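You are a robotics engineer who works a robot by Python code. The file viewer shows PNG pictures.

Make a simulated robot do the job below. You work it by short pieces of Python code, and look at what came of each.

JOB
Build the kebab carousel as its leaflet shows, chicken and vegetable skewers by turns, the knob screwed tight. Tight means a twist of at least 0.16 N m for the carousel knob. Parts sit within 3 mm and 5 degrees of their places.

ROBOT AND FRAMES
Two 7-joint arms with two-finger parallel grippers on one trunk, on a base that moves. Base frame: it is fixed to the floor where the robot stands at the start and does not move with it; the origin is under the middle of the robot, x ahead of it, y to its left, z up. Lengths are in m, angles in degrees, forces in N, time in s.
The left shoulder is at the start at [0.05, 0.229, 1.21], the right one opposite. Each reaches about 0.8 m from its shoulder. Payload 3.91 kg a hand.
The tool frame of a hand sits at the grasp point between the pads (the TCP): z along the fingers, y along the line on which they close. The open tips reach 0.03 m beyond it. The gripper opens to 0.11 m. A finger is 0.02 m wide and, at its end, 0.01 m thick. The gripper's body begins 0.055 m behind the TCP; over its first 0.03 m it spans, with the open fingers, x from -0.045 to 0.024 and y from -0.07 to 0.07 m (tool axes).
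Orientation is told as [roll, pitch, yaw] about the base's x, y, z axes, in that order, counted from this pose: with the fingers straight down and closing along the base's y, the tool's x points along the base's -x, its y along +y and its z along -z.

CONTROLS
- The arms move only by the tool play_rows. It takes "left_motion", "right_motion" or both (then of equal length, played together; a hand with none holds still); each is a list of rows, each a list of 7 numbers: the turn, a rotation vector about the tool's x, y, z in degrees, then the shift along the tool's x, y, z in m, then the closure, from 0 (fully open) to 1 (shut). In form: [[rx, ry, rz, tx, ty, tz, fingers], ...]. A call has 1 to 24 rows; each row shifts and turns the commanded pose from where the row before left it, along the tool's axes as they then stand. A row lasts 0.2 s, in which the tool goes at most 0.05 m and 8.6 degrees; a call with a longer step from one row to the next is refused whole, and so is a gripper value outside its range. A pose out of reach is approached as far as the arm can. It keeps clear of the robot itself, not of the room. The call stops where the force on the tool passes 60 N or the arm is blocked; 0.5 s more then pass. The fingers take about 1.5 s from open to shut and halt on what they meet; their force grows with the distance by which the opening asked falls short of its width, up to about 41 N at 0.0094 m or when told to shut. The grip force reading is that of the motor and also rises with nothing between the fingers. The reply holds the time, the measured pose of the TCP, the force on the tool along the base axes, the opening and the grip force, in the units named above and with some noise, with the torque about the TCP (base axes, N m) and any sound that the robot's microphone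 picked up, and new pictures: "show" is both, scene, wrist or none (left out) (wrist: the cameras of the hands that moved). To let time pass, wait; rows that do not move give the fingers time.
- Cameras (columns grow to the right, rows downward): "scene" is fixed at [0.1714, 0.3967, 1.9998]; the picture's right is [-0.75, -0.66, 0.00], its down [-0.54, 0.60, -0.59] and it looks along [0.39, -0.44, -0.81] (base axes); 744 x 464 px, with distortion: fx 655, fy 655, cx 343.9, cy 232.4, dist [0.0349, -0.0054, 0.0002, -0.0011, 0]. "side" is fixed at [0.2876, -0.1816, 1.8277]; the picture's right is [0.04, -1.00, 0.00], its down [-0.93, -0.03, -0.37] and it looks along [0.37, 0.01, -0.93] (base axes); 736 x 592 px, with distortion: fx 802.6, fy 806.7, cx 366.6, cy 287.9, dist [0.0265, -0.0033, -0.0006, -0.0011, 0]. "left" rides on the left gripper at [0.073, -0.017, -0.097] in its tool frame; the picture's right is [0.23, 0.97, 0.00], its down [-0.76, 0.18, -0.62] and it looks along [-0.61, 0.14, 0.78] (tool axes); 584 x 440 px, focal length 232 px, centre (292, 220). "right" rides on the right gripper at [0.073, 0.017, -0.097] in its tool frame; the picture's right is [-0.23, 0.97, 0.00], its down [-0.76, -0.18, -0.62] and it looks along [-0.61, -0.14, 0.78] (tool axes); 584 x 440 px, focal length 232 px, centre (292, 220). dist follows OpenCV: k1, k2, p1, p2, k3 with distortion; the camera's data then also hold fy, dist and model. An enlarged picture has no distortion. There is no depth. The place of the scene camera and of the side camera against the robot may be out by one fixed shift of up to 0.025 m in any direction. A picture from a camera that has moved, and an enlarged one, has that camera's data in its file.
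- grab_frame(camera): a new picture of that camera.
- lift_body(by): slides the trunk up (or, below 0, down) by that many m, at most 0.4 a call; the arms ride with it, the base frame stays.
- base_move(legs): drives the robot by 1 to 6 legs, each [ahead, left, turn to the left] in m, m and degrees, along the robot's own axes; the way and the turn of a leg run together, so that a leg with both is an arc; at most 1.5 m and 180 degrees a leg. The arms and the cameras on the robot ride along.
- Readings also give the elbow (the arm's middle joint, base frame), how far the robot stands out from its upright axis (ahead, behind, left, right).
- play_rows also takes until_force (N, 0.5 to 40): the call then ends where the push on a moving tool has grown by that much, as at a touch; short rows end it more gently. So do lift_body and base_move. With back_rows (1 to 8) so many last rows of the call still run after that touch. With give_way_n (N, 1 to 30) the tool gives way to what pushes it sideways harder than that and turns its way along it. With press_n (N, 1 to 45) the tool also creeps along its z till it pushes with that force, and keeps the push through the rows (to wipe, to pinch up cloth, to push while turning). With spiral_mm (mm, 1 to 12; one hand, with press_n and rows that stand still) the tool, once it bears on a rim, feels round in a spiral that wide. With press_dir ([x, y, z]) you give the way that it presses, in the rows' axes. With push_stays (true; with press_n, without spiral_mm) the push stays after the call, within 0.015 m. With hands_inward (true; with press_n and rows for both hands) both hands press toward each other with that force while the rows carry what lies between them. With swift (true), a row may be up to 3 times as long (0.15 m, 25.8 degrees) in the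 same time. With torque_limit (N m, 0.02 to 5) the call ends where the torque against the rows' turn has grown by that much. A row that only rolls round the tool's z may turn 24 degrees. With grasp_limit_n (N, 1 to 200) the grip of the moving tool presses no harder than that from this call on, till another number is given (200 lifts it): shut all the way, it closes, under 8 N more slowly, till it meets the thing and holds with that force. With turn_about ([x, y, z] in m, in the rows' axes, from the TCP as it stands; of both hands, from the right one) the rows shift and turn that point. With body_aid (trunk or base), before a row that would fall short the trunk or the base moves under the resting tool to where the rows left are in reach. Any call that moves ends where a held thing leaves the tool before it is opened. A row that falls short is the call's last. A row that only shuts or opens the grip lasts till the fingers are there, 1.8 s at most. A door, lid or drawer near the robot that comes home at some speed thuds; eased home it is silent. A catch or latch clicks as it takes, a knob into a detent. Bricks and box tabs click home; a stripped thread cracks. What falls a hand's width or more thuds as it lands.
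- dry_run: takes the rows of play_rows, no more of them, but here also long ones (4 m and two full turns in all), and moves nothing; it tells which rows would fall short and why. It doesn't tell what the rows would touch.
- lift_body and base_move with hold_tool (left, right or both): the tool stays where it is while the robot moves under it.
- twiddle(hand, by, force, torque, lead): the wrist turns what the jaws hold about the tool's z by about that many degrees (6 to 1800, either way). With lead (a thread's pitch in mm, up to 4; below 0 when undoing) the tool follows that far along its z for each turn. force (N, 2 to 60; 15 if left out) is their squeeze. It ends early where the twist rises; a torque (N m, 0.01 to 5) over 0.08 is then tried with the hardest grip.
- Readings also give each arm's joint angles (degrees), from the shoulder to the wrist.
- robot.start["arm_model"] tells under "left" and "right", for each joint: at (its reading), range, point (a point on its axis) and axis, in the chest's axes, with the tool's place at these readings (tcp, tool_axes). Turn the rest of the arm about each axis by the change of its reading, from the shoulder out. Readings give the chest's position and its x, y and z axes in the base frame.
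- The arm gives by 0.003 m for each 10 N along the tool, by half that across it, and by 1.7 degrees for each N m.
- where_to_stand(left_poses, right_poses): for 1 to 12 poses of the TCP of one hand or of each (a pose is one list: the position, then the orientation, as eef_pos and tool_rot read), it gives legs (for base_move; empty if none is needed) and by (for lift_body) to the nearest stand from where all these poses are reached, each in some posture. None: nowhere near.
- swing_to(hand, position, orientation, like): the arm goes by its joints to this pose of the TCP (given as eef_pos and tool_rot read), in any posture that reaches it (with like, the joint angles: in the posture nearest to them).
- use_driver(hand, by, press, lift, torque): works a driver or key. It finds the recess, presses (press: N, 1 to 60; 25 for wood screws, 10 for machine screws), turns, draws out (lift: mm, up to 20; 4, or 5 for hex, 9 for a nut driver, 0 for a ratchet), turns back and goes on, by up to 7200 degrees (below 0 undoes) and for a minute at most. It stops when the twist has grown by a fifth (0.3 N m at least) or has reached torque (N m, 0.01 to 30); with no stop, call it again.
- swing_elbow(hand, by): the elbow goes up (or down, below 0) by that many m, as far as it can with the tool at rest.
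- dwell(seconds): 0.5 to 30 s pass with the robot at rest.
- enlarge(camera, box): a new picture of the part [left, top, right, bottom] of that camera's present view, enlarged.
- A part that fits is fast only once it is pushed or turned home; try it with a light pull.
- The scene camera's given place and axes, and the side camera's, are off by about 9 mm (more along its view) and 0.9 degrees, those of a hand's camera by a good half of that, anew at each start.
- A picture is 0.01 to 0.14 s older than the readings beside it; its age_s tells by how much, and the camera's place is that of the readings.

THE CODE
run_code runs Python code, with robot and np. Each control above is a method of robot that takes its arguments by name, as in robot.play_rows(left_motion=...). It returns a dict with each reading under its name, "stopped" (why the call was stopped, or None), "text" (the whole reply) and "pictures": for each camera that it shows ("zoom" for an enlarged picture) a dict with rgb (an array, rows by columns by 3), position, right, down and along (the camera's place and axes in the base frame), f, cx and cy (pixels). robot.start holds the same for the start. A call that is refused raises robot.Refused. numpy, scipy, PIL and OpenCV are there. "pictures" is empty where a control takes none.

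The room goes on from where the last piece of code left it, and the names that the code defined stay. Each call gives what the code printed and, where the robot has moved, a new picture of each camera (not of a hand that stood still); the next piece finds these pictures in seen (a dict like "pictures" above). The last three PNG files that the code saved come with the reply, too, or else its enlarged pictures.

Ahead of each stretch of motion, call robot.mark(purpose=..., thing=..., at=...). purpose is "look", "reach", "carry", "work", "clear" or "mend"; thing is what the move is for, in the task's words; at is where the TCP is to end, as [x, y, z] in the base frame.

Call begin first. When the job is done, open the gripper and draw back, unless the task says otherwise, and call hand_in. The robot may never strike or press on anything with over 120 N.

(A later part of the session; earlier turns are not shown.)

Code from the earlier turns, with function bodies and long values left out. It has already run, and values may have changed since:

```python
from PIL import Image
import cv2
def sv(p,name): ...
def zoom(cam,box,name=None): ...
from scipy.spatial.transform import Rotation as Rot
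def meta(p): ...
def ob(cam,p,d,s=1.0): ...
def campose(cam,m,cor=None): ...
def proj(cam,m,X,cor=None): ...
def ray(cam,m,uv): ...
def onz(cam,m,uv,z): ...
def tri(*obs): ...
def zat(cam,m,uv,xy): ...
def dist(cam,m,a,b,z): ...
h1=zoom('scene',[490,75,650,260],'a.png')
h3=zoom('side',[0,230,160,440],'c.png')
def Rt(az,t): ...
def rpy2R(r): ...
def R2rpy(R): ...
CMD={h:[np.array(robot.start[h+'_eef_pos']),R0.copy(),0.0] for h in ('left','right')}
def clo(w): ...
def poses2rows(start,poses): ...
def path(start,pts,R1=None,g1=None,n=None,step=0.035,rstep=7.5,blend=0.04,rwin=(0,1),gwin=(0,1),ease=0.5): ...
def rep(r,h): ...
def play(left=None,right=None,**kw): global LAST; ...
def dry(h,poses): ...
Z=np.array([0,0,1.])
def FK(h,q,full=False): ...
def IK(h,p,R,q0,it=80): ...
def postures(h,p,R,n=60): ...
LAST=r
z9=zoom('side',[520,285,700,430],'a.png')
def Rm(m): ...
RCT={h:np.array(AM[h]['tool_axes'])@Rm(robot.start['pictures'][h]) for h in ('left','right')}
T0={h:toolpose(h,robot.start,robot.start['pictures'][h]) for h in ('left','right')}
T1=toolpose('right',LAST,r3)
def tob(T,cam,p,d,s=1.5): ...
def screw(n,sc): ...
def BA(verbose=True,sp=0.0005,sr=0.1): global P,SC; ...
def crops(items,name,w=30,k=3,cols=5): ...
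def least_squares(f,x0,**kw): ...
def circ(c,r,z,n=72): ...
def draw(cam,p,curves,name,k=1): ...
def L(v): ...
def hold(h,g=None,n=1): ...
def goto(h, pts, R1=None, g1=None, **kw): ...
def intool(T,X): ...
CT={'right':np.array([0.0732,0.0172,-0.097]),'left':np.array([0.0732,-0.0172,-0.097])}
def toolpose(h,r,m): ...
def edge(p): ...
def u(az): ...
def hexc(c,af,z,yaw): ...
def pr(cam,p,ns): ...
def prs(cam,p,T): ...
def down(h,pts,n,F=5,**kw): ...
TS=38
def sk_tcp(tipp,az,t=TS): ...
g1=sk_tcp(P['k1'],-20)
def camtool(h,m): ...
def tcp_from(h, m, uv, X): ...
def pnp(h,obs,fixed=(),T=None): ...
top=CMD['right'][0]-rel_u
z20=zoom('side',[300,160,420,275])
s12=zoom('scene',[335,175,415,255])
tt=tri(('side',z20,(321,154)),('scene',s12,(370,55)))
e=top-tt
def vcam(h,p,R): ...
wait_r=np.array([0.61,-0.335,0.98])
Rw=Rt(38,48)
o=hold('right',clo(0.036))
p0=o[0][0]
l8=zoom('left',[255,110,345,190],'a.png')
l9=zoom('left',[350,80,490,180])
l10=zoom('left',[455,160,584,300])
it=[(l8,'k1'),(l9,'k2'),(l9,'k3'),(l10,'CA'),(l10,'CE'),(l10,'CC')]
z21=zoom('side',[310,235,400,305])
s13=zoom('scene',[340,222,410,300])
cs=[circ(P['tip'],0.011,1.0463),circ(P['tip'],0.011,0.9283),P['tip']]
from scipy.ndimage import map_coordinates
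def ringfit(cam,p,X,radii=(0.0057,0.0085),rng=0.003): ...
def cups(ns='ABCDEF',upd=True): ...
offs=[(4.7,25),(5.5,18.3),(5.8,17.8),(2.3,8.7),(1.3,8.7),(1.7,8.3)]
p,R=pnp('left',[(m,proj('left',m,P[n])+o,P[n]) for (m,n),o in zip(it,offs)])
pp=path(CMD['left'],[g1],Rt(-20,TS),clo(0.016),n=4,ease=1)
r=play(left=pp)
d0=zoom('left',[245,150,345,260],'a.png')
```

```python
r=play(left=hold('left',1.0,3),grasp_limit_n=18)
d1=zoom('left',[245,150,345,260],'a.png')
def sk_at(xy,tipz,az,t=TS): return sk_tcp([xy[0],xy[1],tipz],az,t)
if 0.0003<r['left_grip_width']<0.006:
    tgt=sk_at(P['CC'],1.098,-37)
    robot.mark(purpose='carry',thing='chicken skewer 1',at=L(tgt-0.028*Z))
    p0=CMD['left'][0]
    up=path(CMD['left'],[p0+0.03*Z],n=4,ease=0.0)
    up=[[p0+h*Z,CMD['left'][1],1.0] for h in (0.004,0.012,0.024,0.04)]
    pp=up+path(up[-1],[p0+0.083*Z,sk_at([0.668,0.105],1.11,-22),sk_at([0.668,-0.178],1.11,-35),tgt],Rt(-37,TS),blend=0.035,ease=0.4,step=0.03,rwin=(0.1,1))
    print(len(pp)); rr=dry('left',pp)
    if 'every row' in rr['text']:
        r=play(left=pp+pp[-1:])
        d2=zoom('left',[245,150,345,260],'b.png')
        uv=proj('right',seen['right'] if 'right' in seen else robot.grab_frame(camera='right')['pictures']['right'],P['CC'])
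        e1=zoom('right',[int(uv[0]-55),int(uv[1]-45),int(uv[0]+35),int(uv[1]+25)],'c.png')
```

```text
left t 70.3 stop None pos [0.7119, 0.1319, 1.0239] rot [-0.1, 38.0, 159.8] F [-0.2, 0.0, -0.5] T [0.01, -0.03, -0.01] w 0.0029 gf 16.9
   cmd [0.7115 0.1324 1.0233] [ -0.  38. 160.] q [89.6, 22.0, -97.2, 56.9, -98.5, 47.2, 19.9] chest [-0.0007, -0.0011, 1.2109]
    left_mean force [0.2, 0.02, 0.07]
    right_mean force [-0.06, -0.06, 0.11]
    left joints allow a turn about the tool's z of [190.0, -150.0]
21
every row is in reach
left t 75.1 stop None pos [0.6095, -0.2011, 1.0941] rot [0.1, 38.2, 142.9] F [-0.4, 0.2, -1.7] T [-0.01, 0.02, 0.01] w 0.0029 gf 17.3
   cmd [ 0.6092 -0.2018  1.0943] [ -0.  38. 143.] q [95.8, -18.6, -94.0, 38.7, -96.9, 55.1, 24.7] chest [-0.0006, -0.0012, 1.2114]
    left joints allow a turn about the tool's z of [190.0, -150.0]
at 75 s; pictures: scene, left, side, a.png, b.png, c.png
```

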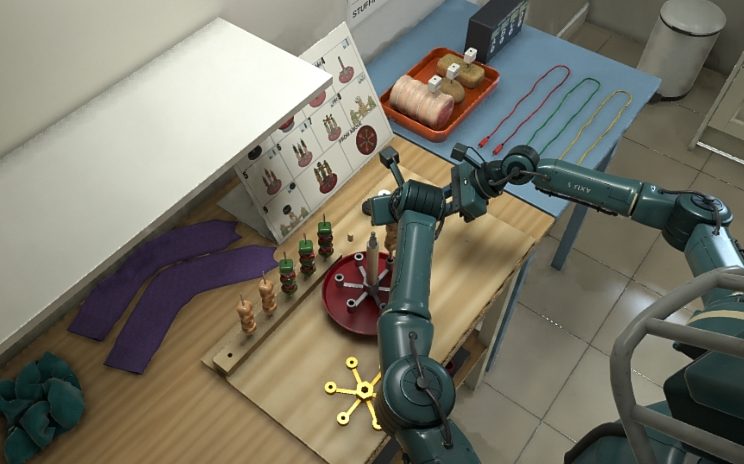

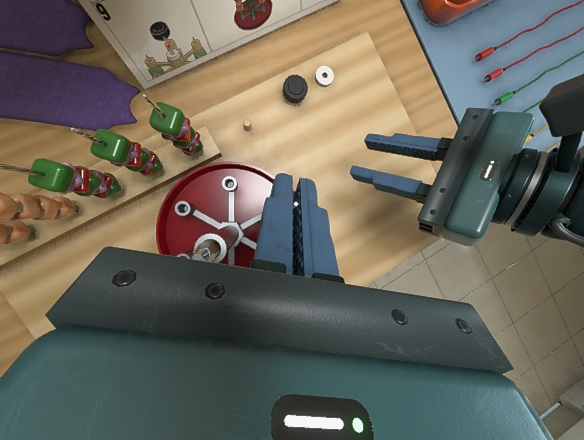

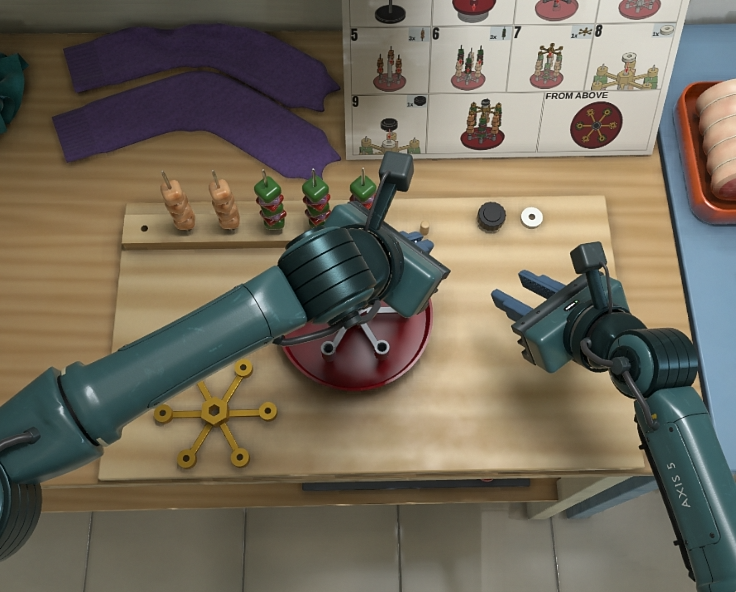

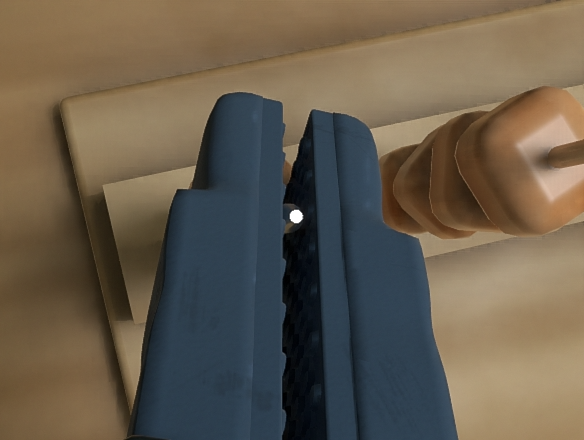

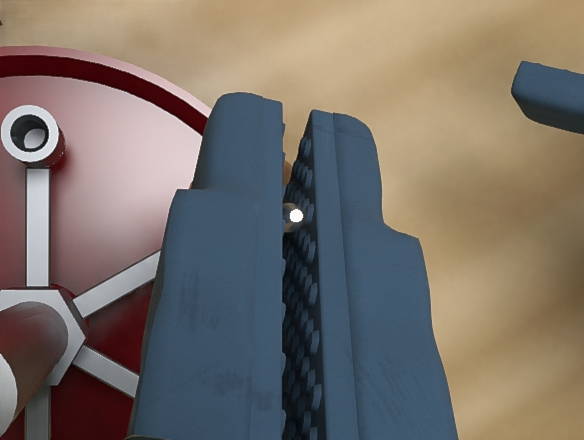

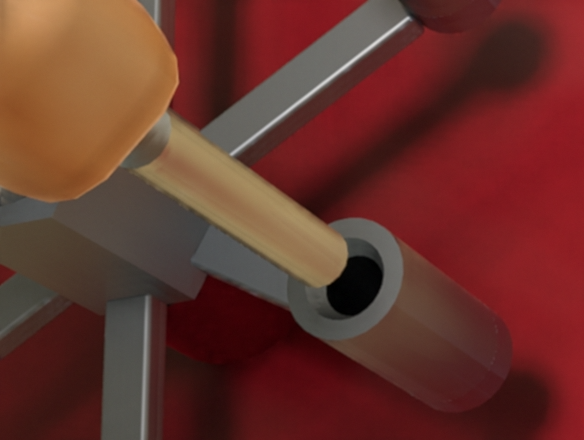

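```python
def zc(cam,X,w,h=None,name=None):
    m=robot.start['pictures'][cam] if cam in('side','scene') else robot.grab_frame(camera=cam)['pictures'][cam]
    H,W=m['rgb'].shape[:2]; h=h or int(w*H/W); uv=proj(cam,m,X)
    x=int(np.clip(uv[0]-w/2,0,W-w)); y=int(np.clip(uv[1]-h/2,0,H-h))
    return zoom(cam,[x,y,x+w,y+h],name)
s14=zc('scene',P['CC']+0.012*Z,60)
cs=[circ(P['CC'],0.004,0.933),circ(P['CC'],0.004,0.958),circ(P['CC'],0.0085,0.9276)]
draw('scene',s14,cs,'a.png'); draw('right',e1,cs,'b.png')
z22=zc('side',[*P['k1'][:2],0.883],60,name='c.png')
print(ringfit('left',d2,P['CB'])-P['CB'], camtool('left',d2)[0]-(ringfit('left',d2,P['CB'])-P['CB'])-CMD['left'][0],R2rpy(camtool('left',d2)[1]),R2rpy(camtool('left',d1)[1]))
```

```text
[0.0001 0.0001 0.    ] [-0.0004  0.0002 -0.0004] [  0.2551  38.2366 142.9794] [  0.0261  38.0576 159.8162]
at 75 s; pictures: a.png, b.png, c.png
```

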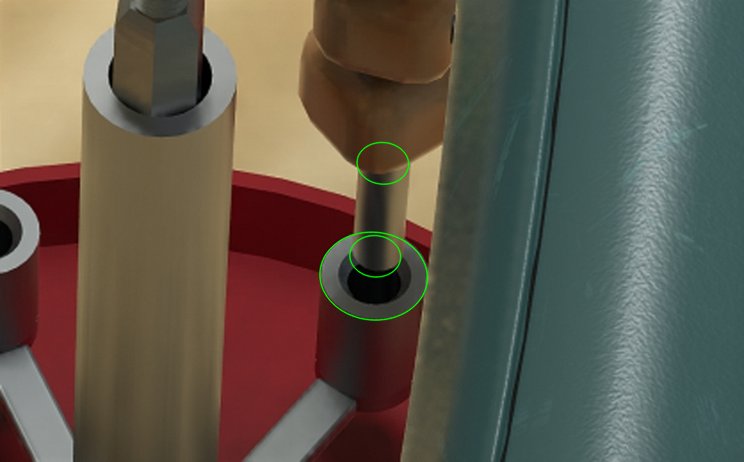

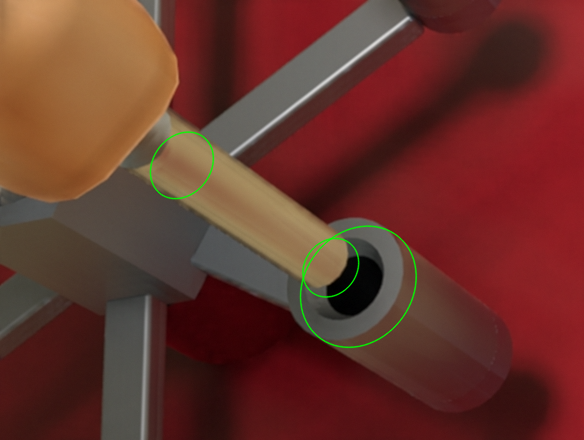

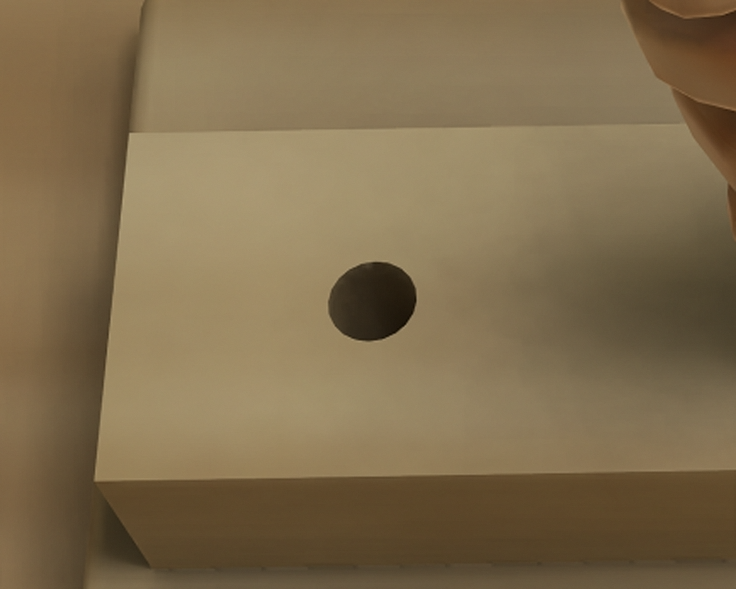

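```python
def insert(h,e,Rtrue,Rgoal,depth=0.031,F=3):
    # e: wanted shift of the foot
    CMD[h][1]=Rtrue; p0=CMD[h][0].copy()
    sh=np.array(e)-(Rgoal@Rtrue.T-np.eye(3))@np.array([0,0,-0.161]); sh[2]=0; print('shift',sh*1e3)
    zs=[0.001,0.003,0.006,0.010,0.015,0.020,0.024,0.027,0.029,depth,depth+0.002]
    pp=[[p0+sh-z*Z,Rgoal,1.0] for z in zs]
    r=play(**{h:pp},until_force=F)
    if r['stopped']: CMD[h][0]=np.array([*(p0+sh)[:2],r[h+'_eef_pos'][2]]); CMD[h][1]=Rgoal
    return r
r=insert('left',[0,0.001,0],rpy2R([0.2,38.15,143]),Rt(-37,TS))
d3=zoom('left',[245,150,345,260],'a.png'); e2=zc('right',P['CC']+0.005*Z,100,name='b.png')
```

```text
shift [0.071  0.3931 0.    ]
left t 77.9 stop stopped in row 11 (left hand): the force on the tool changed by as much as was asked; the commanded pose now lies on the row's line, as far along as the tool got pos [0.6093, -0.2013, 1.066] rot [0.0, 37.8, 142.9] F [0.3, 0.2, -0.3] T [0.0, -0.05, -0.04] w 0.0029 gf 18.1
   cmd [ 0.6093 -0.2013  1.066 ] [  0.   37.8 142.9] q [93.1, -18.9, -95.6, 38.4, -98.2, 53.1, 25.3] chest [-0.0008, -0.0011, 1.2114]
    left joints allow a turn about the tool's z of [190.0, -150.0]
    stopped in row 11 (left hand) the force on the tool changed by as much as was asked; the commanded pose now lies on the row's line, as far along as the tool got
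at 78 s; pictures: scene, left, side, a.png, b.png
```

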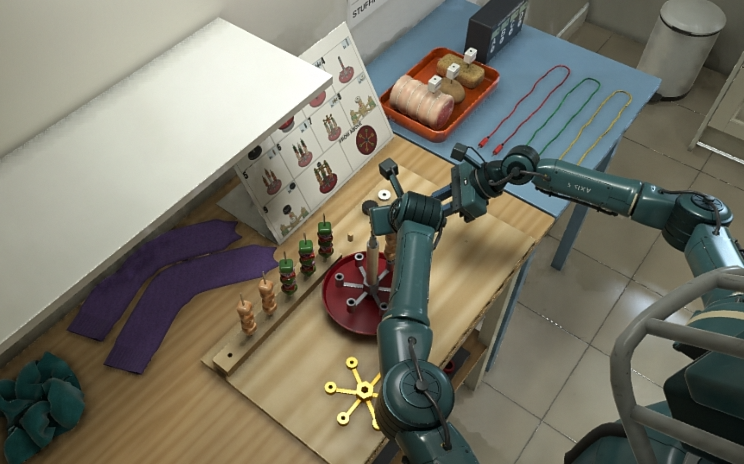

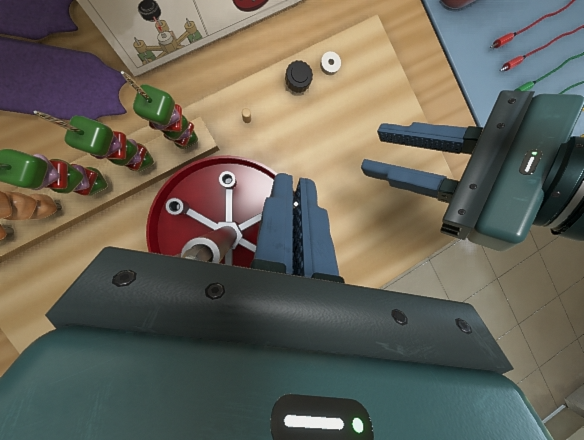

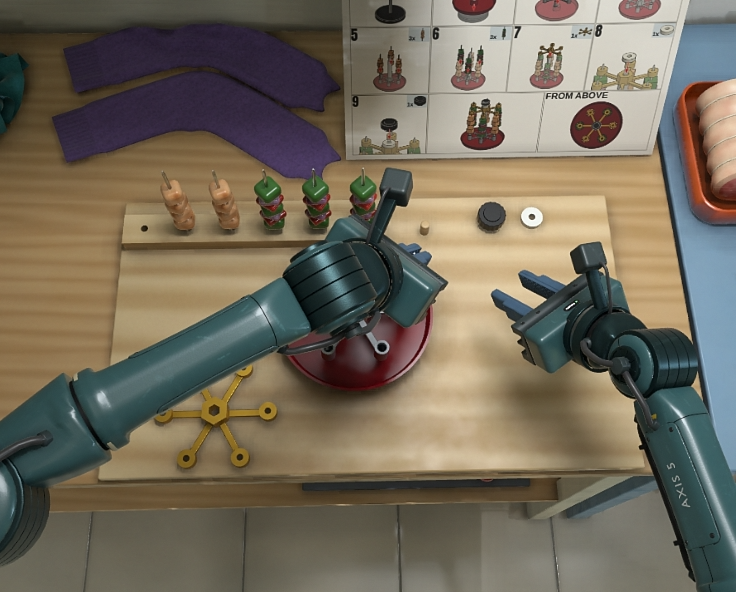

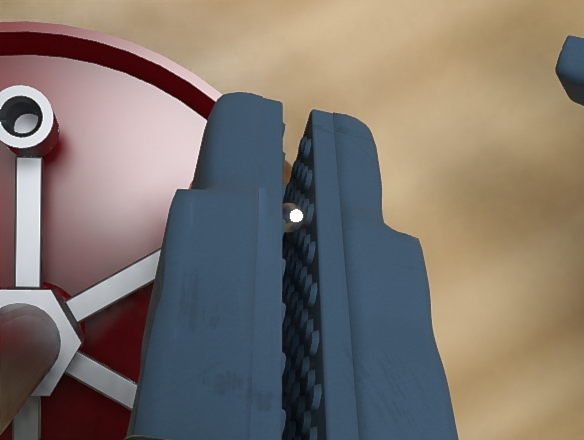

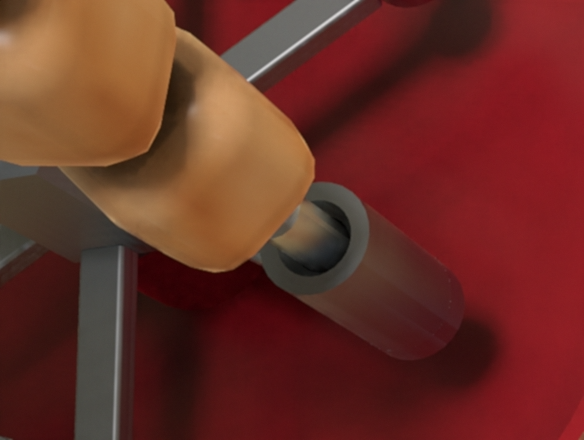

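```python
def finddot(p,uv,rad=45):
    g=cv2.GaussianBlur(p['rgb'].astype(np.float32).min(2),(0,0),3)-cv2.GaussianBlur(p['rgb'].astype(np.float32).min(2),(0,0),9)
    Y,X=np.mgrid[:g.shape[0],:g.shape[1]]; g=np.where((X-uv[0])**2+(Y-uv[1])**2<rad**2,g,-999)
    y,x=np.unravel_index(g.argmax(),g.shape); w=np.clip(g-g.max()*0.5,0,None)*((X-x)**2+(Y-y)**2<100)
    return np.array([(w*X).sum(),(w*Y).sum()])/w.sum()
def sync_tip(h,n,name='a.png'):
    d=zoom(h,[245,150,345,260]); pc,Rc=camtool(h,d)
    uv=finddot(d,proj(h,d,pc+P[n]-CMD[h][0])); p=tcp_from(h,d,uv,P[n]); p[2]=(pc[2]+LAST[h+'_eef_pos'][2]+CMD[h][0][2])/3
    R=Rot.from_matrix([Rc,rpy2R(LAST[h+'_tool_rot']),CMD[h][1]]).mean().as_matrix()
    print('dot',uv,'true-cmd mm',((p-CMD[h][0])*1e3).round(1),R2rpy(R).round(2))
    im=d['rgb'].copy(); cv2.circle(im,tuple(int(round(v)) for v in uv),14,(0,255,0),1); Image.fromarray(im).save(name)
    return p,R
def to_next(h,n,az,t,was,thing,via=()):
    g=sk_tcp(P[n],az,t); p0=CMD[h][0]
    robot.mark(purpose='clear',thing=was,at=L(p0+0.06*Z))
    play(**{h:hold(h,clo(0.018))})
    robot.mark(purpose='reach',thing=thing,at=L(g))
    pp=path(CMD[h],[p0+0.068*Z,*via,np.array([*(g-0.03*u(az))[:2],g[2]+0.07]),g],Rt(az,t),blend=0.03,rwin=(0.15,0.8),ease=1,step=0.04)
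    rr=dry(h,pp); print(len(pp)); assert 'every row' in rr['text']
    play(**{h:pp}); return g
g2=to_next('left','k2',-20,TS,'chicken skewer 1','chicken skewer 2',via=[np.array([0.645,-0.07,1.13])])
p,R=sync_tip('left','k2'); cups('ABDEF')
```

```text
left t 78.4 stop None pos [0.6093, -0.2013, 1.0659] rot [0.0, 37.8, 142.9] F [0.5, -0.4, -1.1] T [0.03, -0.02, 0.02] w 0.0183 gf 0.1
   cmd [ 0.6093 -0.2014  1.066 ] [  0.  38. 143.] q [93.1, -18.9, -95.6, 38.5, -98.2, 53.1, 25.3] chest [-0.0007, -0.0011, 1.2114]
    left_mean force [-0.18, 0.15, 0.16]
    right_mean force [0.14, 0.2, -0.56]
    left joints allow a turn about the tool's z of [190.0, -150.0]
every row is in reach
16
left t 82.5 stop None pos [0.7144, 0.0772, 1.0233] rot [-0.4, 37.7, 159.8] F [0.2, -0.7, 0.4] T [0.0, -0.02, 0.03] w 0.0183 gf 0.1
   cmd [0.7149 0.0766 1.0233] [  0.  38. 160.] q [89.1, 13.6, -96.4, 51.2, -100.9, 48.8, 23.4] chest [-0.0007, -0.0011, 1.2114]
    left joints allow a turn about the tool's z of [190.0, -150.0]
dot [293.5004 213.7297] true-cmd mm [-0.  -0.1  0.1] [ -0.24  37.81 159.84]
A [ 0.6632 -0.11    0.9276] side [0.1 0.1] scene [ 0.3 -0.3]
B [ 0.6666 -0.172   0.9276] side [-0.4  0.1] scene [-0.3 -0.2]
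D [ 0.5594 -0.1778  0.9276] side [-0.4  0.9] scene [-0.2  0.3]
E [ 0.556  -0.1159  0.9276] side [0.  0.9] scene [0.3 0.2]
F [ 0.608  -0.082   0.9276] side [0.3 0.5] scene [ 0.6 -0.1]
at 82 s; pictures: scene, left, side, a.png
```

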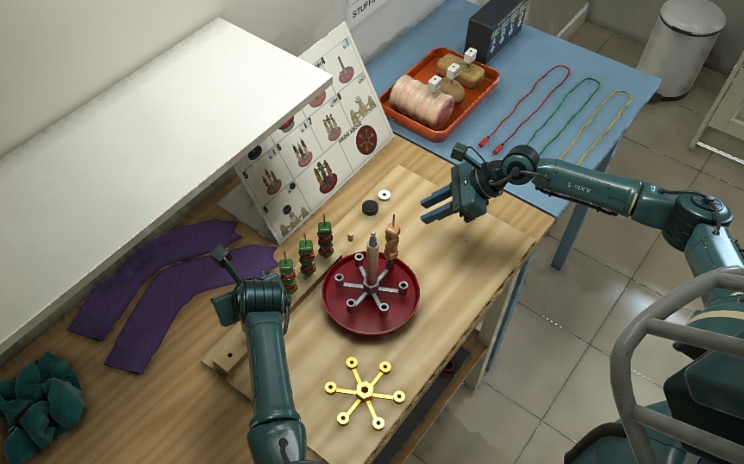

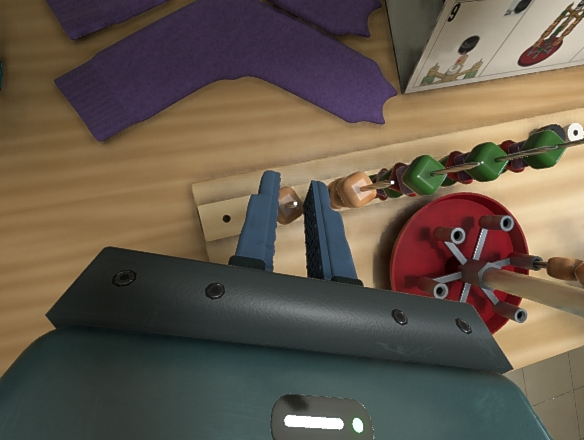

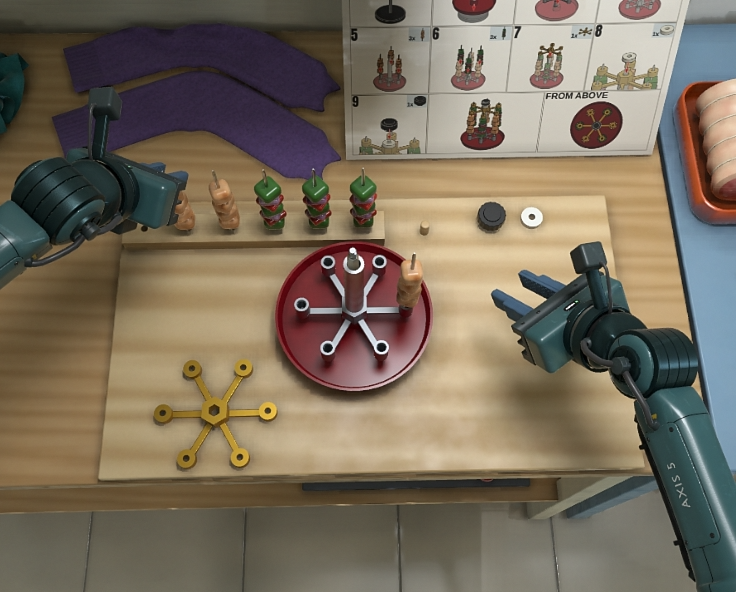

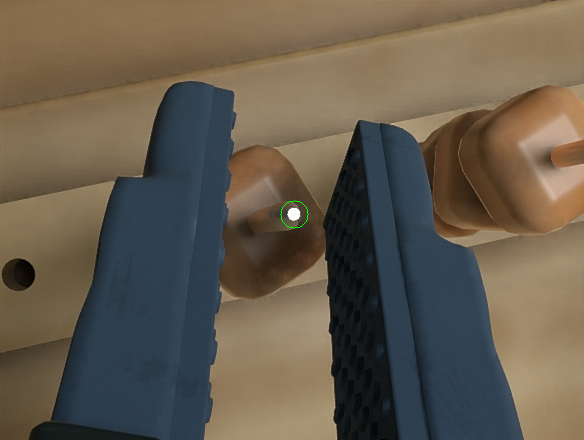

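```python
def pick_carry(h,p,R,cup,az,vias,thing,hover=1.098,go=True):
    CMD[h][0]=p; CMD[h][1]=R; t=R2rpy(R)[1]
    r=play(**{h:hold(h,1.0,2)},grasp_limit_n=18)
    assert 0.001<r[h+'_grip_width']<0.005
    tgt=sk_at(cup,hover,az,t); p0=CMD[h][0]
    robot.mark(purpose='carry',thing=thing,at=L(tgt-0.028*Z))
    up=[[p0+k*Z,R,1.0] for k in (0.004,0.012,0.024,0.04)]
    pp=up+path(up[-1],[p0+0.083*Z]+[sk_at(v,1.11,az,t) for v in vias]+[tgt],Rt(az,t),blend=0.035,ease=0.5,step=0.03,rwin=(0.1,1))
    rr=dry(h,pp); print(len(pp)); assert 'every row' in rr['text']
    play(**{h:pp+pp[-1:]}); return t
def footviews(h,cup,cams,zf=0.9335):
    global FV
    FV={}; ims=[]
    for c in cams:
        m=zc(c,cup+0.008*Z,{'side':56,'scene':44}.get(c,80)); X=ringfit(c,m,cup,rng=0.004 if c in('left','right') else 0.001)
        m['position']=m['position']-(X-cup); FV[c]=m; print(c,'cup fit',((X-cup)*1e3).round(1),'foot pred',proj(c,m,[*cup[:2],zf]).round(1))
        draw(c,m,[circ(cup,0.004,zf),circ(cup,0.0085,cup[2])],'t.png'); ims.append(np.array(Image.open('t.png')))
    for im,n in zip(ims,'abc'): Image.fromarray(im).save(n+'.png')
    import os; os.remove('t.png')
    d=zoom(h,[245,150,345,260]); print('dot',finddot(d,(295,215),60),R2rpy(camtool(h,d)[1]))
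    return Rot.from_matrix([camtool(h,d)[1],rpy2R(LAST[h+'_tool_rot']),CMD[h][1]]).mean().as_matrix()
t=pick_carry('left',p,R,P['CE'],-25,[[0.66,0.05],[0.565,-0.06]],'chicken skewer 2')
Rtr=footviews('left',P['CE'],['right','scene','side'])
```

```text
left t 83.6 stop None pos [0.7143, 0.0772, 1.0231] rot [-0.4, 37.9, 159.8] F [1.2, -0.4, 0.2] T [-0.03, 0.0, 0.01] w 0.0028 gf 19.9
   cmd [0.7149 0.0765 1.0234] [ -0.24  37.81 159.84] q [89.1, 13.6, -96.4, 51.2, -100.9, 48.7, 23.4] chest [-0.0007, -0.0011, 1.2114]
    left_mean force [0.08, -0.11, 0.14]
    right_mean force [-0.02, -0.27, 0.07]
    left joints allow a turn about the tool's z of [190.0, -150.0]
every row is in reach
17
left t 87.7 stop None pos [0.5503, -0.1117, 1.0949] rot [0.1, 37.8, 155.4] F [0.7, -0.2, -0.3] T [0.01, 0.03, 0.02] w 0.0028 gf 20.0
   cmd [ 0.5494 -0.1131  1.0943] [  0.    37.81 155.  ] q [101.4, 2.4, -98.2, 80.3, -110.1, 62.9, 61.5] chest [-0.0003, 0.0002, 1.2103]
    left joints allow a turn about the tool's z of [230.0, -140.0]
right cup fit [-0.6  3.4  0. ] foot pred [294.1 221.9]
scene cup fit [1.1 1.2 0. ] foot pred [359.3 244.5]
side cup fit [1.  1.1 0. ] foot pred [364.5 291.5]
dot [296.1889 212.9072] [  0.125   37.8479 155.4283]
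at 88 s; pictures: scene, left, side, a.png, b.png, c.png
```

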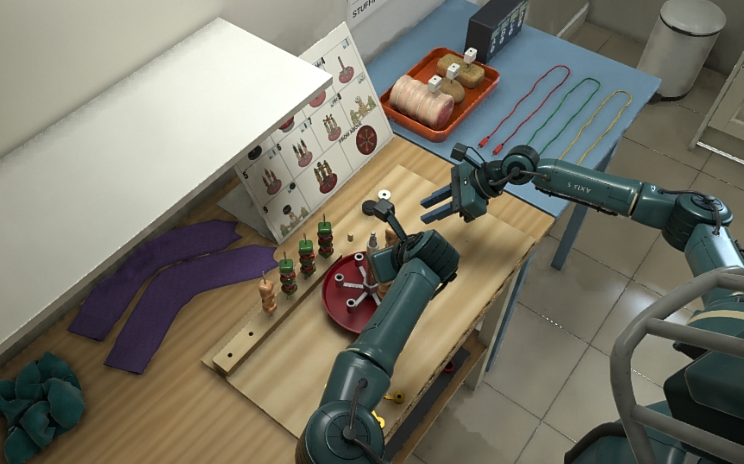

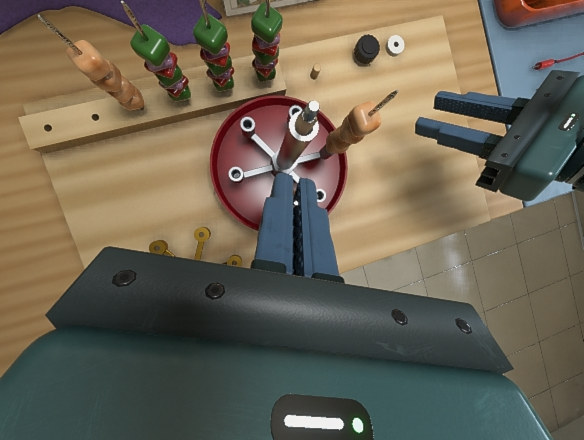

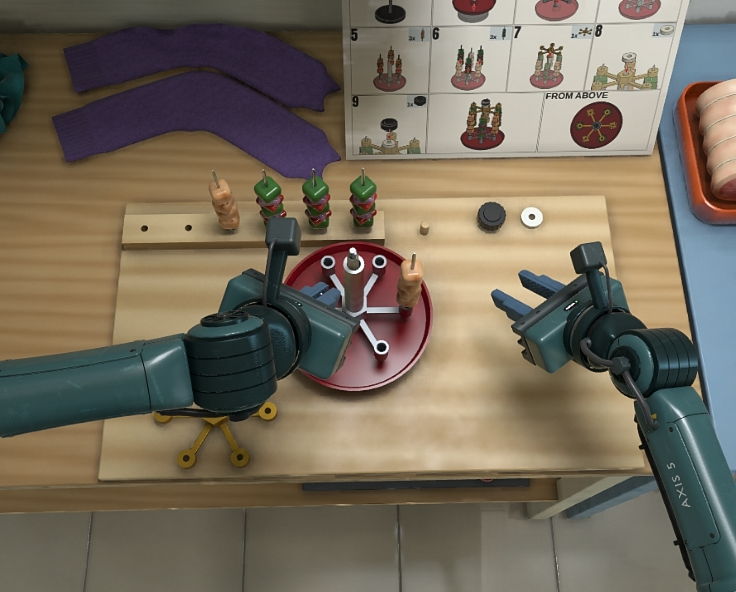

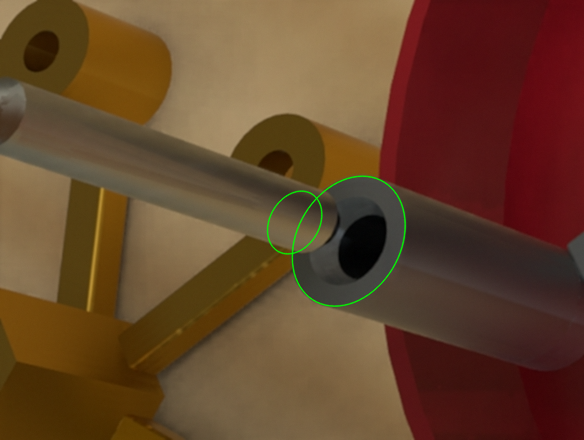

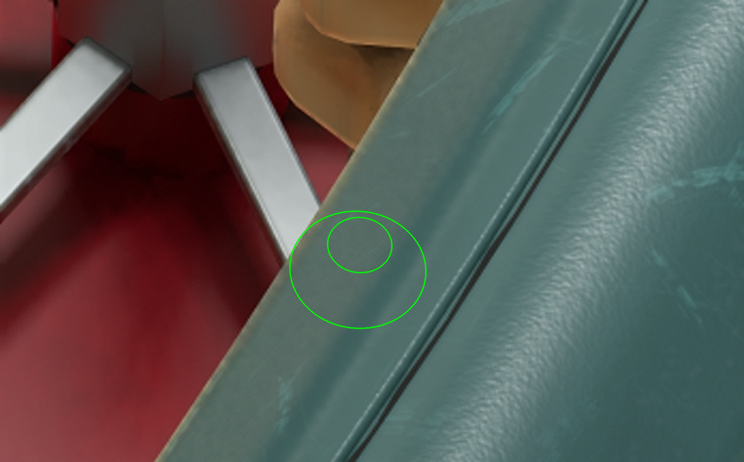

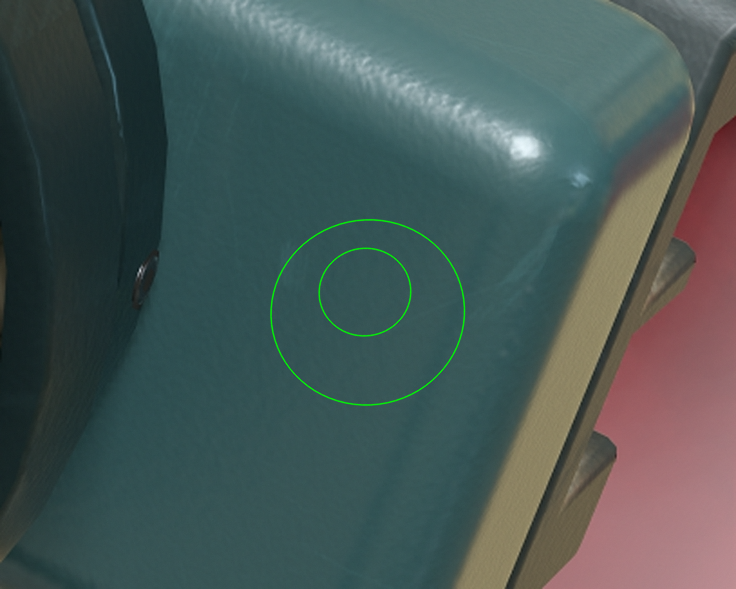

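```python
def handpose(h,cupn='',dots=()):
    obs=[]
    for n in cupn:
        m=zc(h,P['C'+n],80); X=ringfit(h,m,P['C'+n],rng=0.004); obs.append((m,proj(h,m,X),P['C'+n]))
    for n in dots:
        m=zc(h,P[n],90)
        if n=='tip': uv=proj(h,m,ringfit(h,m,P[n],radii=(0.003,),rng=0.0025))
        elif n=='wash': uv=proj(h,m,ringfit(h,m,P[n],radii=(0.0045,0.014),rng=0.004))
        else: uv=finddot(m,proj(h,m,P[n]))
        obs.append((m,uv,P[n]))
    crops([o[:2] for o in obs],'hp.png',w=70,k=1,cols=len(obs))
    return pnp(h,obs)
p,R=handpose('left','AF',('tip','wash'))
foot_t=Rt(-25,t).T@(np.array([*P['CE'][:2],0.9335])-CMD['left'][0]); ft=p+R@foot_t
print('foot by hand',(ft-P['CE'])*1e3,'by right cam',(onz('right',FV['right'],(311,219),ft[2])-P['CE'])*1e3)
```

```text
left true [ 0.5499 -0.1136  1.0942] [  0.23  37.71 155.47] true-cmd mm [ 0.5 -0.6 -0.1] res [ 0.2  0.7  0.9  0.  -0.6 -1.4 -0.1  0.4]
foot by hand [ 0.0502 -0.8599  5.7548] by right cam [ 1.3468 -1.8686  5.7548]
at 88 s; pictures: hp.png
```

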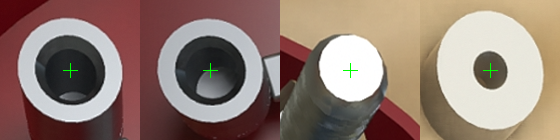

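```python
def insert(h,p,R,cup,az,t,footerr,F=3):
    g=sk_at(cup,1.098,az,t); tiperr=p-g
    v=np.array([footerr[0]-tiperr[0],footerr[1]-tiperr[1],-0.161]); v/=np.linalg.norm(v)
    Rg=Rot.from_rotvec(np.cross(v,-Z)).as_matrix()@R; print('goal rot',R2rpy(Rg))
    CMD[h][0]=p; CMD[h][1]=R
    pp=[[g-z*Z,Rg,1.0] for z in (0.001,0.0025,0.005,0.009,0.014,0.019,0.024,0.027,0.029,0.031,0.033,0.034)]
    r=play(**{h:pp},until_force=F)
    if r['stopped']: CMD[h][0]=np.array([*g[:2],r[h+'_eef_pos'][2]]); CMD[h][1]=Rg
    d=zoom(h,[245,150,345,260]); print('depth',g[2]-r[h+'_eef_pos'][2],'dot',finddot(d,(295,215),60))
    return 0.0255<g[2]-r[h+'_eef_pos'][2]<0.031
ok=insert('left',p,R,P['CE'],-25,t,[0.00115,-0.00137])
e2=zc('right',P['CE']+0.005*Z,100,name='b.png')
```

```text
goal rot [  0.0174  37.3789 155.3385]
left t 90.4 stop stopped in row 11 (left hand): the force on the tool changed by as much as was asked; the commanded pose now lies on the row's line, as far along as the tool got pos [0.5505, -0.1131, 1.068] rot [-0.1, 37.5, 155.2] F [0.2, 0.9, 0.6] T [-0.04, -0.05, -0.02] w 0.0028 gf 19.9
   cmd [ 0.5505 -0.1131  1.068 ] [ -0.1  37.5 155.2] q [99.0, 2.1, -99.9, 80.5, -112.7, 61.5, 63.0] chest [-0.0004, 0.0003, 1.2102]
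    left joints allow a turn about the tool's z of [240.0, -140.0]
    stopped in row 11 (left hand) the force on the tool changed by as much as was asked; the commanded pose now lies on the row's line, as far along as the tool got
depth 0.02633180399123547 dot [296.1929 212.919 ]
at 90 s; pictures: scene, left, side, b.png
```

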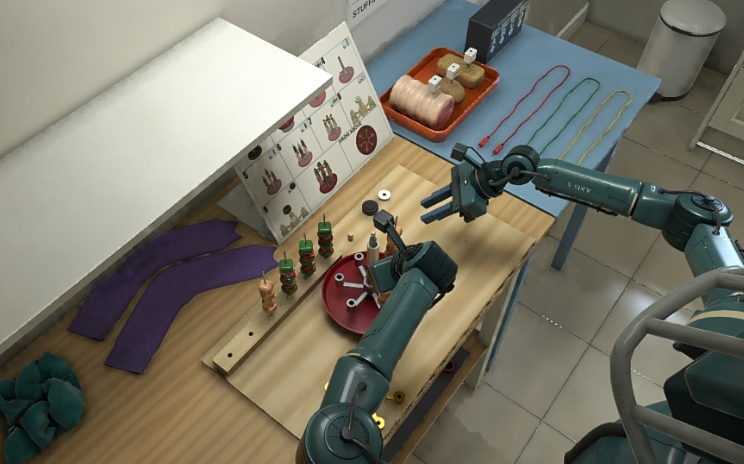

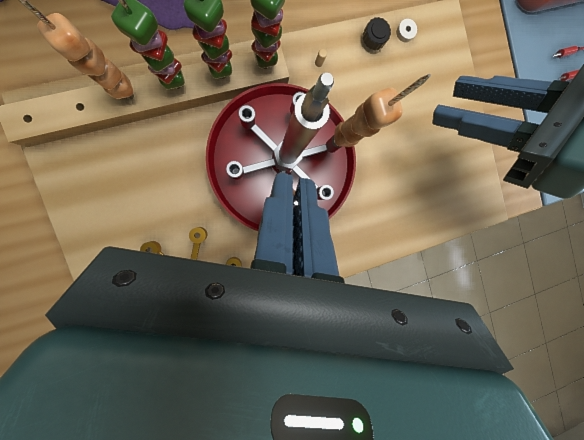

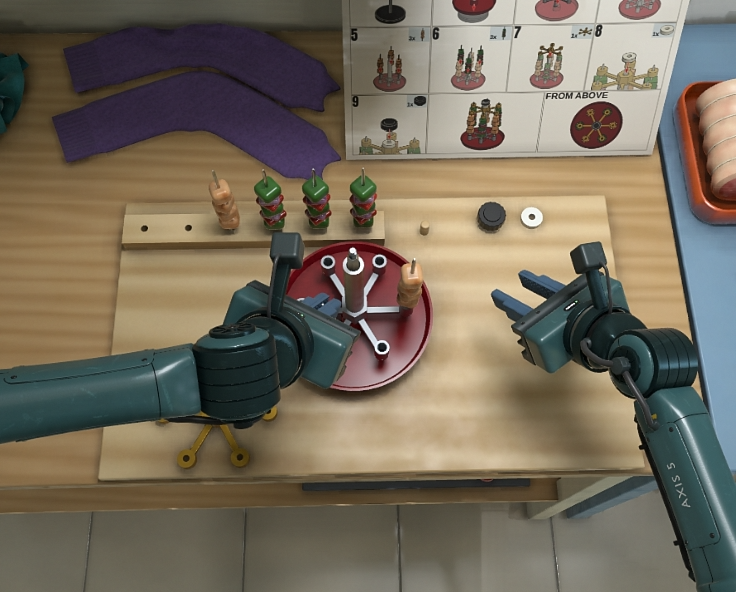

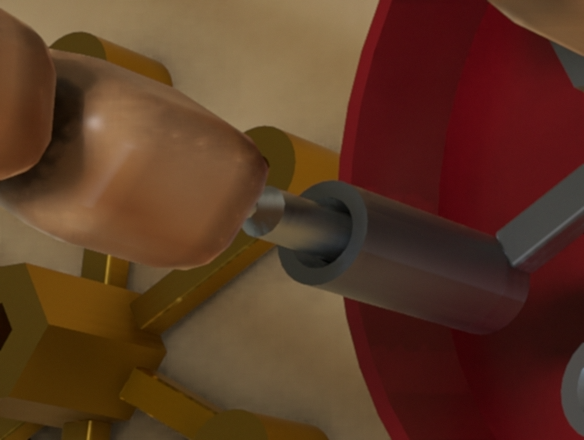

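```python
def tool_plane(T,cam,m,uv,ax,val):
    C,d=ray(cam,m,uv); C=intool(T,C); d=T[1].T@d; return C+d*(val-C[ax])/d[ax]
print([tool_plane(T0['left'],'side',h3,uv,0,-0.045) for uv in ((150,62),(193,115))])
print([tool_plane(T0['right'],'scene',h1,uv,0,-0.045) for uv in ((260,212),(249,250),(290,185))])
print([tool_plane(T1,'side',z9,uv,0,0.024) for uv in ((297,440),(360,470),(450,490))])
def boxd(X,lo,hi): return np.linalg.norm(np.maximum(np.maximum(np.array(lo)-X,X-np.array(hi)),0),axis=1)
def cyld(X,c,a,r,h0,h1):
    v=X-c; s=v@a; rr=np.linalg.norm(v-np.outer(s,a),axis=1); return np.hypot(np.maximum(rr-r,0),np.maximum(np.maximum(h0-s,s-h1),0))
def obst(names):
    X=[];rad=[];nm=[]
    for n in names:
        top=1.0803 if n=='tip' else 1.07 if n[0]=='C' else 1.027
        for dz in np.arange(0.002,0.14,0.006):
            r_=(0.005 if dz<0.02 else 0.011) if n=='tip' else (0.002 if dz<0.05 else 0.017)
            X.append([*P[n][:2],top-dz]); rad.append(r_); nm.append(n)
    return np.array(X),np.array(rad),nm
def clearance(h,poses,names,q=None):
    X,rad,nm=obst(names); q=np.array(LAST[h+'_joint angles']) if q is None else q; best={}
    for i,(p,R,g) in enumerate(poses):
        Y=(X-p)@R; w=max(0.003,0.11*(1-g))/2; s=1 if h=='right' else -1
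        D=dict(body=boxd(Y,[-0.024,-0.058,-0.108],[0.024,0.058,-0.055]),motor=boxd(Y,[-0.046,-0.028,-0.11],[0,0.028,-0.055]),
          fing=np.minimum(boxd(Y,[-0.011,w,-0.056],[0.011,w+0.015,0.03]),boxd(Y,[-0.011,-w-0.015,-0.056],[0.011,-w,0.03])),
          flange=cyld(Y,np.zeros(3),Z,0.038,-0.19,-0.1),cam=np.linalg.norm(Y-[0.08,s*0.019,-0.106],axis=1)-0.021)
        q2=IK(h,p,R,q)
        if q2 is not None:
            q=q2; _,_,pts,axs=FK(h,q,True); a=pts[3]-pts[5]; a/=np.linalg.norm(a)
            D['wrist']=cyld(X,pts[5],axs[5],0.038,-0.05,0.05); D['fore']=cyld(X,pts[5],a,0.042,0,0.3)
        else: print('no IK',i)
        for k,d_ in D.items():
            j=(d_-rad).argmin()
            if k not in best or d_[j]-rad[j]<best[k][0]: best[k]=(round(float(d_[j]-rad[j]),3),nm[j],i)
    print(best,'q',q.round(0))
for az,t_ in ((0,38),(0,35),(-8,38),(10,35)):
    print('v2',az,t_); clearance('right',[[sk_tcp(P['v2'],az,t_),Rt(az,t_),0.84]],['tip','CC','CE','v1','v3'])
for az,t_ in ((35,38),(42,40)):
    print('v3',az,t_); clearance('right',[[sk_tcp(P['v3'],az,t_),Rt(az,t_),0.84]],['tip','CC','CE','CA','CD','CF'])
for az,t_ in ((-22,45),(-22,41),(-30,43)):
    print('v1',az,t_); clearance('left',[[sk_tcp(P['v1'],az,t_),Rt(az,t_),0.84]],['tip','CC','CE','CA','CD'])
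```

```text
[array([-0.045 , -0.0138, -0.0911]), array([-0.045 , -0.012 , -0.0538])]
[array([-0.045 ,  0.0111, -0.0905]), array([-0.045 ,  0.0105, -0.0577]), array([-0.045 , -0.0225, -0.0869])]
[array([ 0.024 , -0.0563, -0.0593]), array([ 0.024 , -0.0581, -0.0787]), array([ 0.024 , -0.055 , -0.1019])]
v2 0 38
{'body': (0.027, 'tip', 0), 'motor': (0.019, 'tip', 0), 'fing': (0.019, 'v3', 0), 'flange': (0.032, 'tip', 0), 'cam': (0.113, 'tip', 0), 'wrist': (0.064, 'tip', 0), 'fore': (0.056, 'tip', 0)} q [  79.    8.  -72.   47. -133.   64.   41.]
v2 0 35
{'body': (0.034, 'tip', 0), 'motor': (0.023, 'tip', 0), 'fing': (0.019, 'v3', 0), 'flange': (0.038, 'tip', 0), 'cam': (0.114, 'v3', 0), 'wrist': (0.07, 'tip', 0), 'fore': (0.061, 'tip', 0)} q [  81.    6.  -73.   42. -129.   65.   38.]
v2 -8 38
{'body': (0.022, 'tip', 0), 'motor': (0.03, 'tip', 0), 'fing': (0.019, 'v3', 0), 'flange': (0.04, 'tip', 0), 'cam': (0.112, 'tip', 0), 'wrist': (0.073, 'tip', 0), 'fore': (0.058, 'CE', 0)} q [  79.    5.  -71.   44. -138.   68.   49.]
v2 10 35
{'body': (0.04, 'tip', 0), 'motor': (0.018, 'tip', 0), 'fing': (0.019, 'v1', 0), 'flange': (0.031, 'tip', 0), 'cam': (0.114, 'v3', 0), 'wrist': (0.063, 'tip', 0), 'fore': (0.056, 'tip', 0)} q [  81.    9.  -73.   43. -122.   62.   26.]
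v3 35 38
{'body': (0.014, 'CA', 0), 'motor': (0.022, 'CC', 0), 'fing': (0.035, 'CA', 0), 'flange': (0.033, 'CC', 0), 'cam': (0.108, 'CA', 0), 'wrist': (0.066, 'tip', 0), 'fore': (0.062, 'CC', 0)} q [  79.   18.  -69.   41. -100.   57.  -17.]
v3 42 40
{'body': (0.019, 'CA', 0), 'motor': (0.017, 'CC', 0), 'fing': (0.037, 'CA', 0), 'flange': (0.033, 'CC', 0), 'cam': (0.108, 'CA', 0), 'wrist': (0.068, 'CC', 0), 'fore': (0.062, 'CC', 0)} q [ 79.  18. -67.  38. -93.  57. -30.]
v1 -22 45
{'body': (0.032, 'CA', 0), 'motor': (0.058, 'CA', 0), 'fing': (0.051, 'CA', 0), 'flange': (0.074, 'CA', 0), 'cam': (0.117, 'CA', 0), 'wrist': (0.101, 'CE', 0), 'fore': (0.124, 'CE', 0)} q [  88.   -2.  -99.   40. -106.   41.   31.]
v1 -22 41
{'body': (0.032, 'CA', 0), 'motor': (0.059, 'CA', 0), 'fing': (0.052, 'CA', 0), 'flange': (0.072, 'CA', 0), 'cam': (0.119, 'CA', 0), 'wrist': (0.106, 'CE', 0), 'fore': (0.127, 'CE', 0)} q [  88.   -5.  -97.   32. -100.   45.   22.]
v1 -30 43
{'body': (0.038, 'CA', 0), 'motor': (0.067, 'CA', 0), 'fing': (0.055, 'CA', 0), 'flange': (0.083, 'CA', 0), 'cam': (0.121, 'CA', 0), 'wrist': (0.119, 'CE', 0), 'fore': (0.141, 'CE', 0)} q [ 87.  -2. -96.  35. -95.  42.  11.]
at 90 s; pictures: none, as the robot has not moved
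```

```python
g3=sk_tcp(P['k3'],-18); pre3=np.array([0.66,0.06,1.085]); p0=CMD['left'][0]
o=hold('left',clo(0.018))
pl=o+path(o[0],[p0+0.062*Z,pre3],Rt(-18,TS),blend=0.025,rwin=(0.2,1),ease=1,step=0.04)
clearance('left',pl[1:],['tip','CC','k3','v1'])
robot.mark(purpose='clear',thing='chicken skewer 2',at=L(pre3))
play(left=pl)
cups('ABDF')
gv2=sk_tcp(P['v2'],0)
pp=path(CMD['right'],[[0.68,-0.29,1.115],[0.705,gv2[1],1.115],gv2],Rt(0,TS),clo(0.018),blend=0.04,rwin=(0,0.7),gwin=(0,0.3),ease=1,step=0.04)
clearance('right',pp,['tip','CC','CE','v1','v3']); rr=dry('right',pp); print(len(pp))
```

```text
{'body': (0.095, 'tip', 0), 'motor': (0.105, 'tip', 0), 'fing': (0.032, 'tip', 0), 'flange': (0.136, 'tip', 0), 'cam': (0.123, 'tip', 0), 'wrist': (0.189, 'tip', 0), 'fore': (0.199, 'tip', 0)} q [  98.   20.  -98.   72. -105.   56.   41.]
left t 93.2 stop None pos [0.6607, 0.0615, 1.0849] rot [-0.3, 38.1, 161.6] F [-0.2, 0.4, 0.3] T [0.01, 0.0, -0.04] w 0.018 gf 0.2
   cmd [0.66  0.06  1.085] [ -0.  38. 162.] q [97.6, 20.4, -98.3, 72.2, -105.3, 56.1, 40.7] chest [0.0004, 0.0001, 1.2104]
    left joints allow a turn about the tool's z of [210.0, -160.0]
A [ 0.6633 -0.11    0.9276] side [0.  0.2] scene [ 0.1 -0.1]
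B [ 0.6671 -0.1719  0.9276] side [0.5 0.2] scene [ 0.7 -0.1]
D [ 0.5599 -0.1784  0.9276] side [ 0.4 -0.3] scene [ 0.7 -0.9]
F [ 0.6078 -0.0823  0.9276] side [-0.3  0. ] scene [-0.1 -0.4]
{'body': (0.027, 'tip', 15), 'motor': (0.019, 'tip', 15), 'fing': (0.019, 'v3', 15), 'flange': (0.032, 'tip', 15), 'cam': (0.113, 'tip', 15), 'wrist': (0.064, 'tip', 15), 'fore': (0.057, 'tip', 15)} q [  81.    9.  -77.   47. -129.   63.   42.]
every row is in reach
16
at 93 s; pictures: scene, left, side, 198_zoom.png, 199_zoom.png
```

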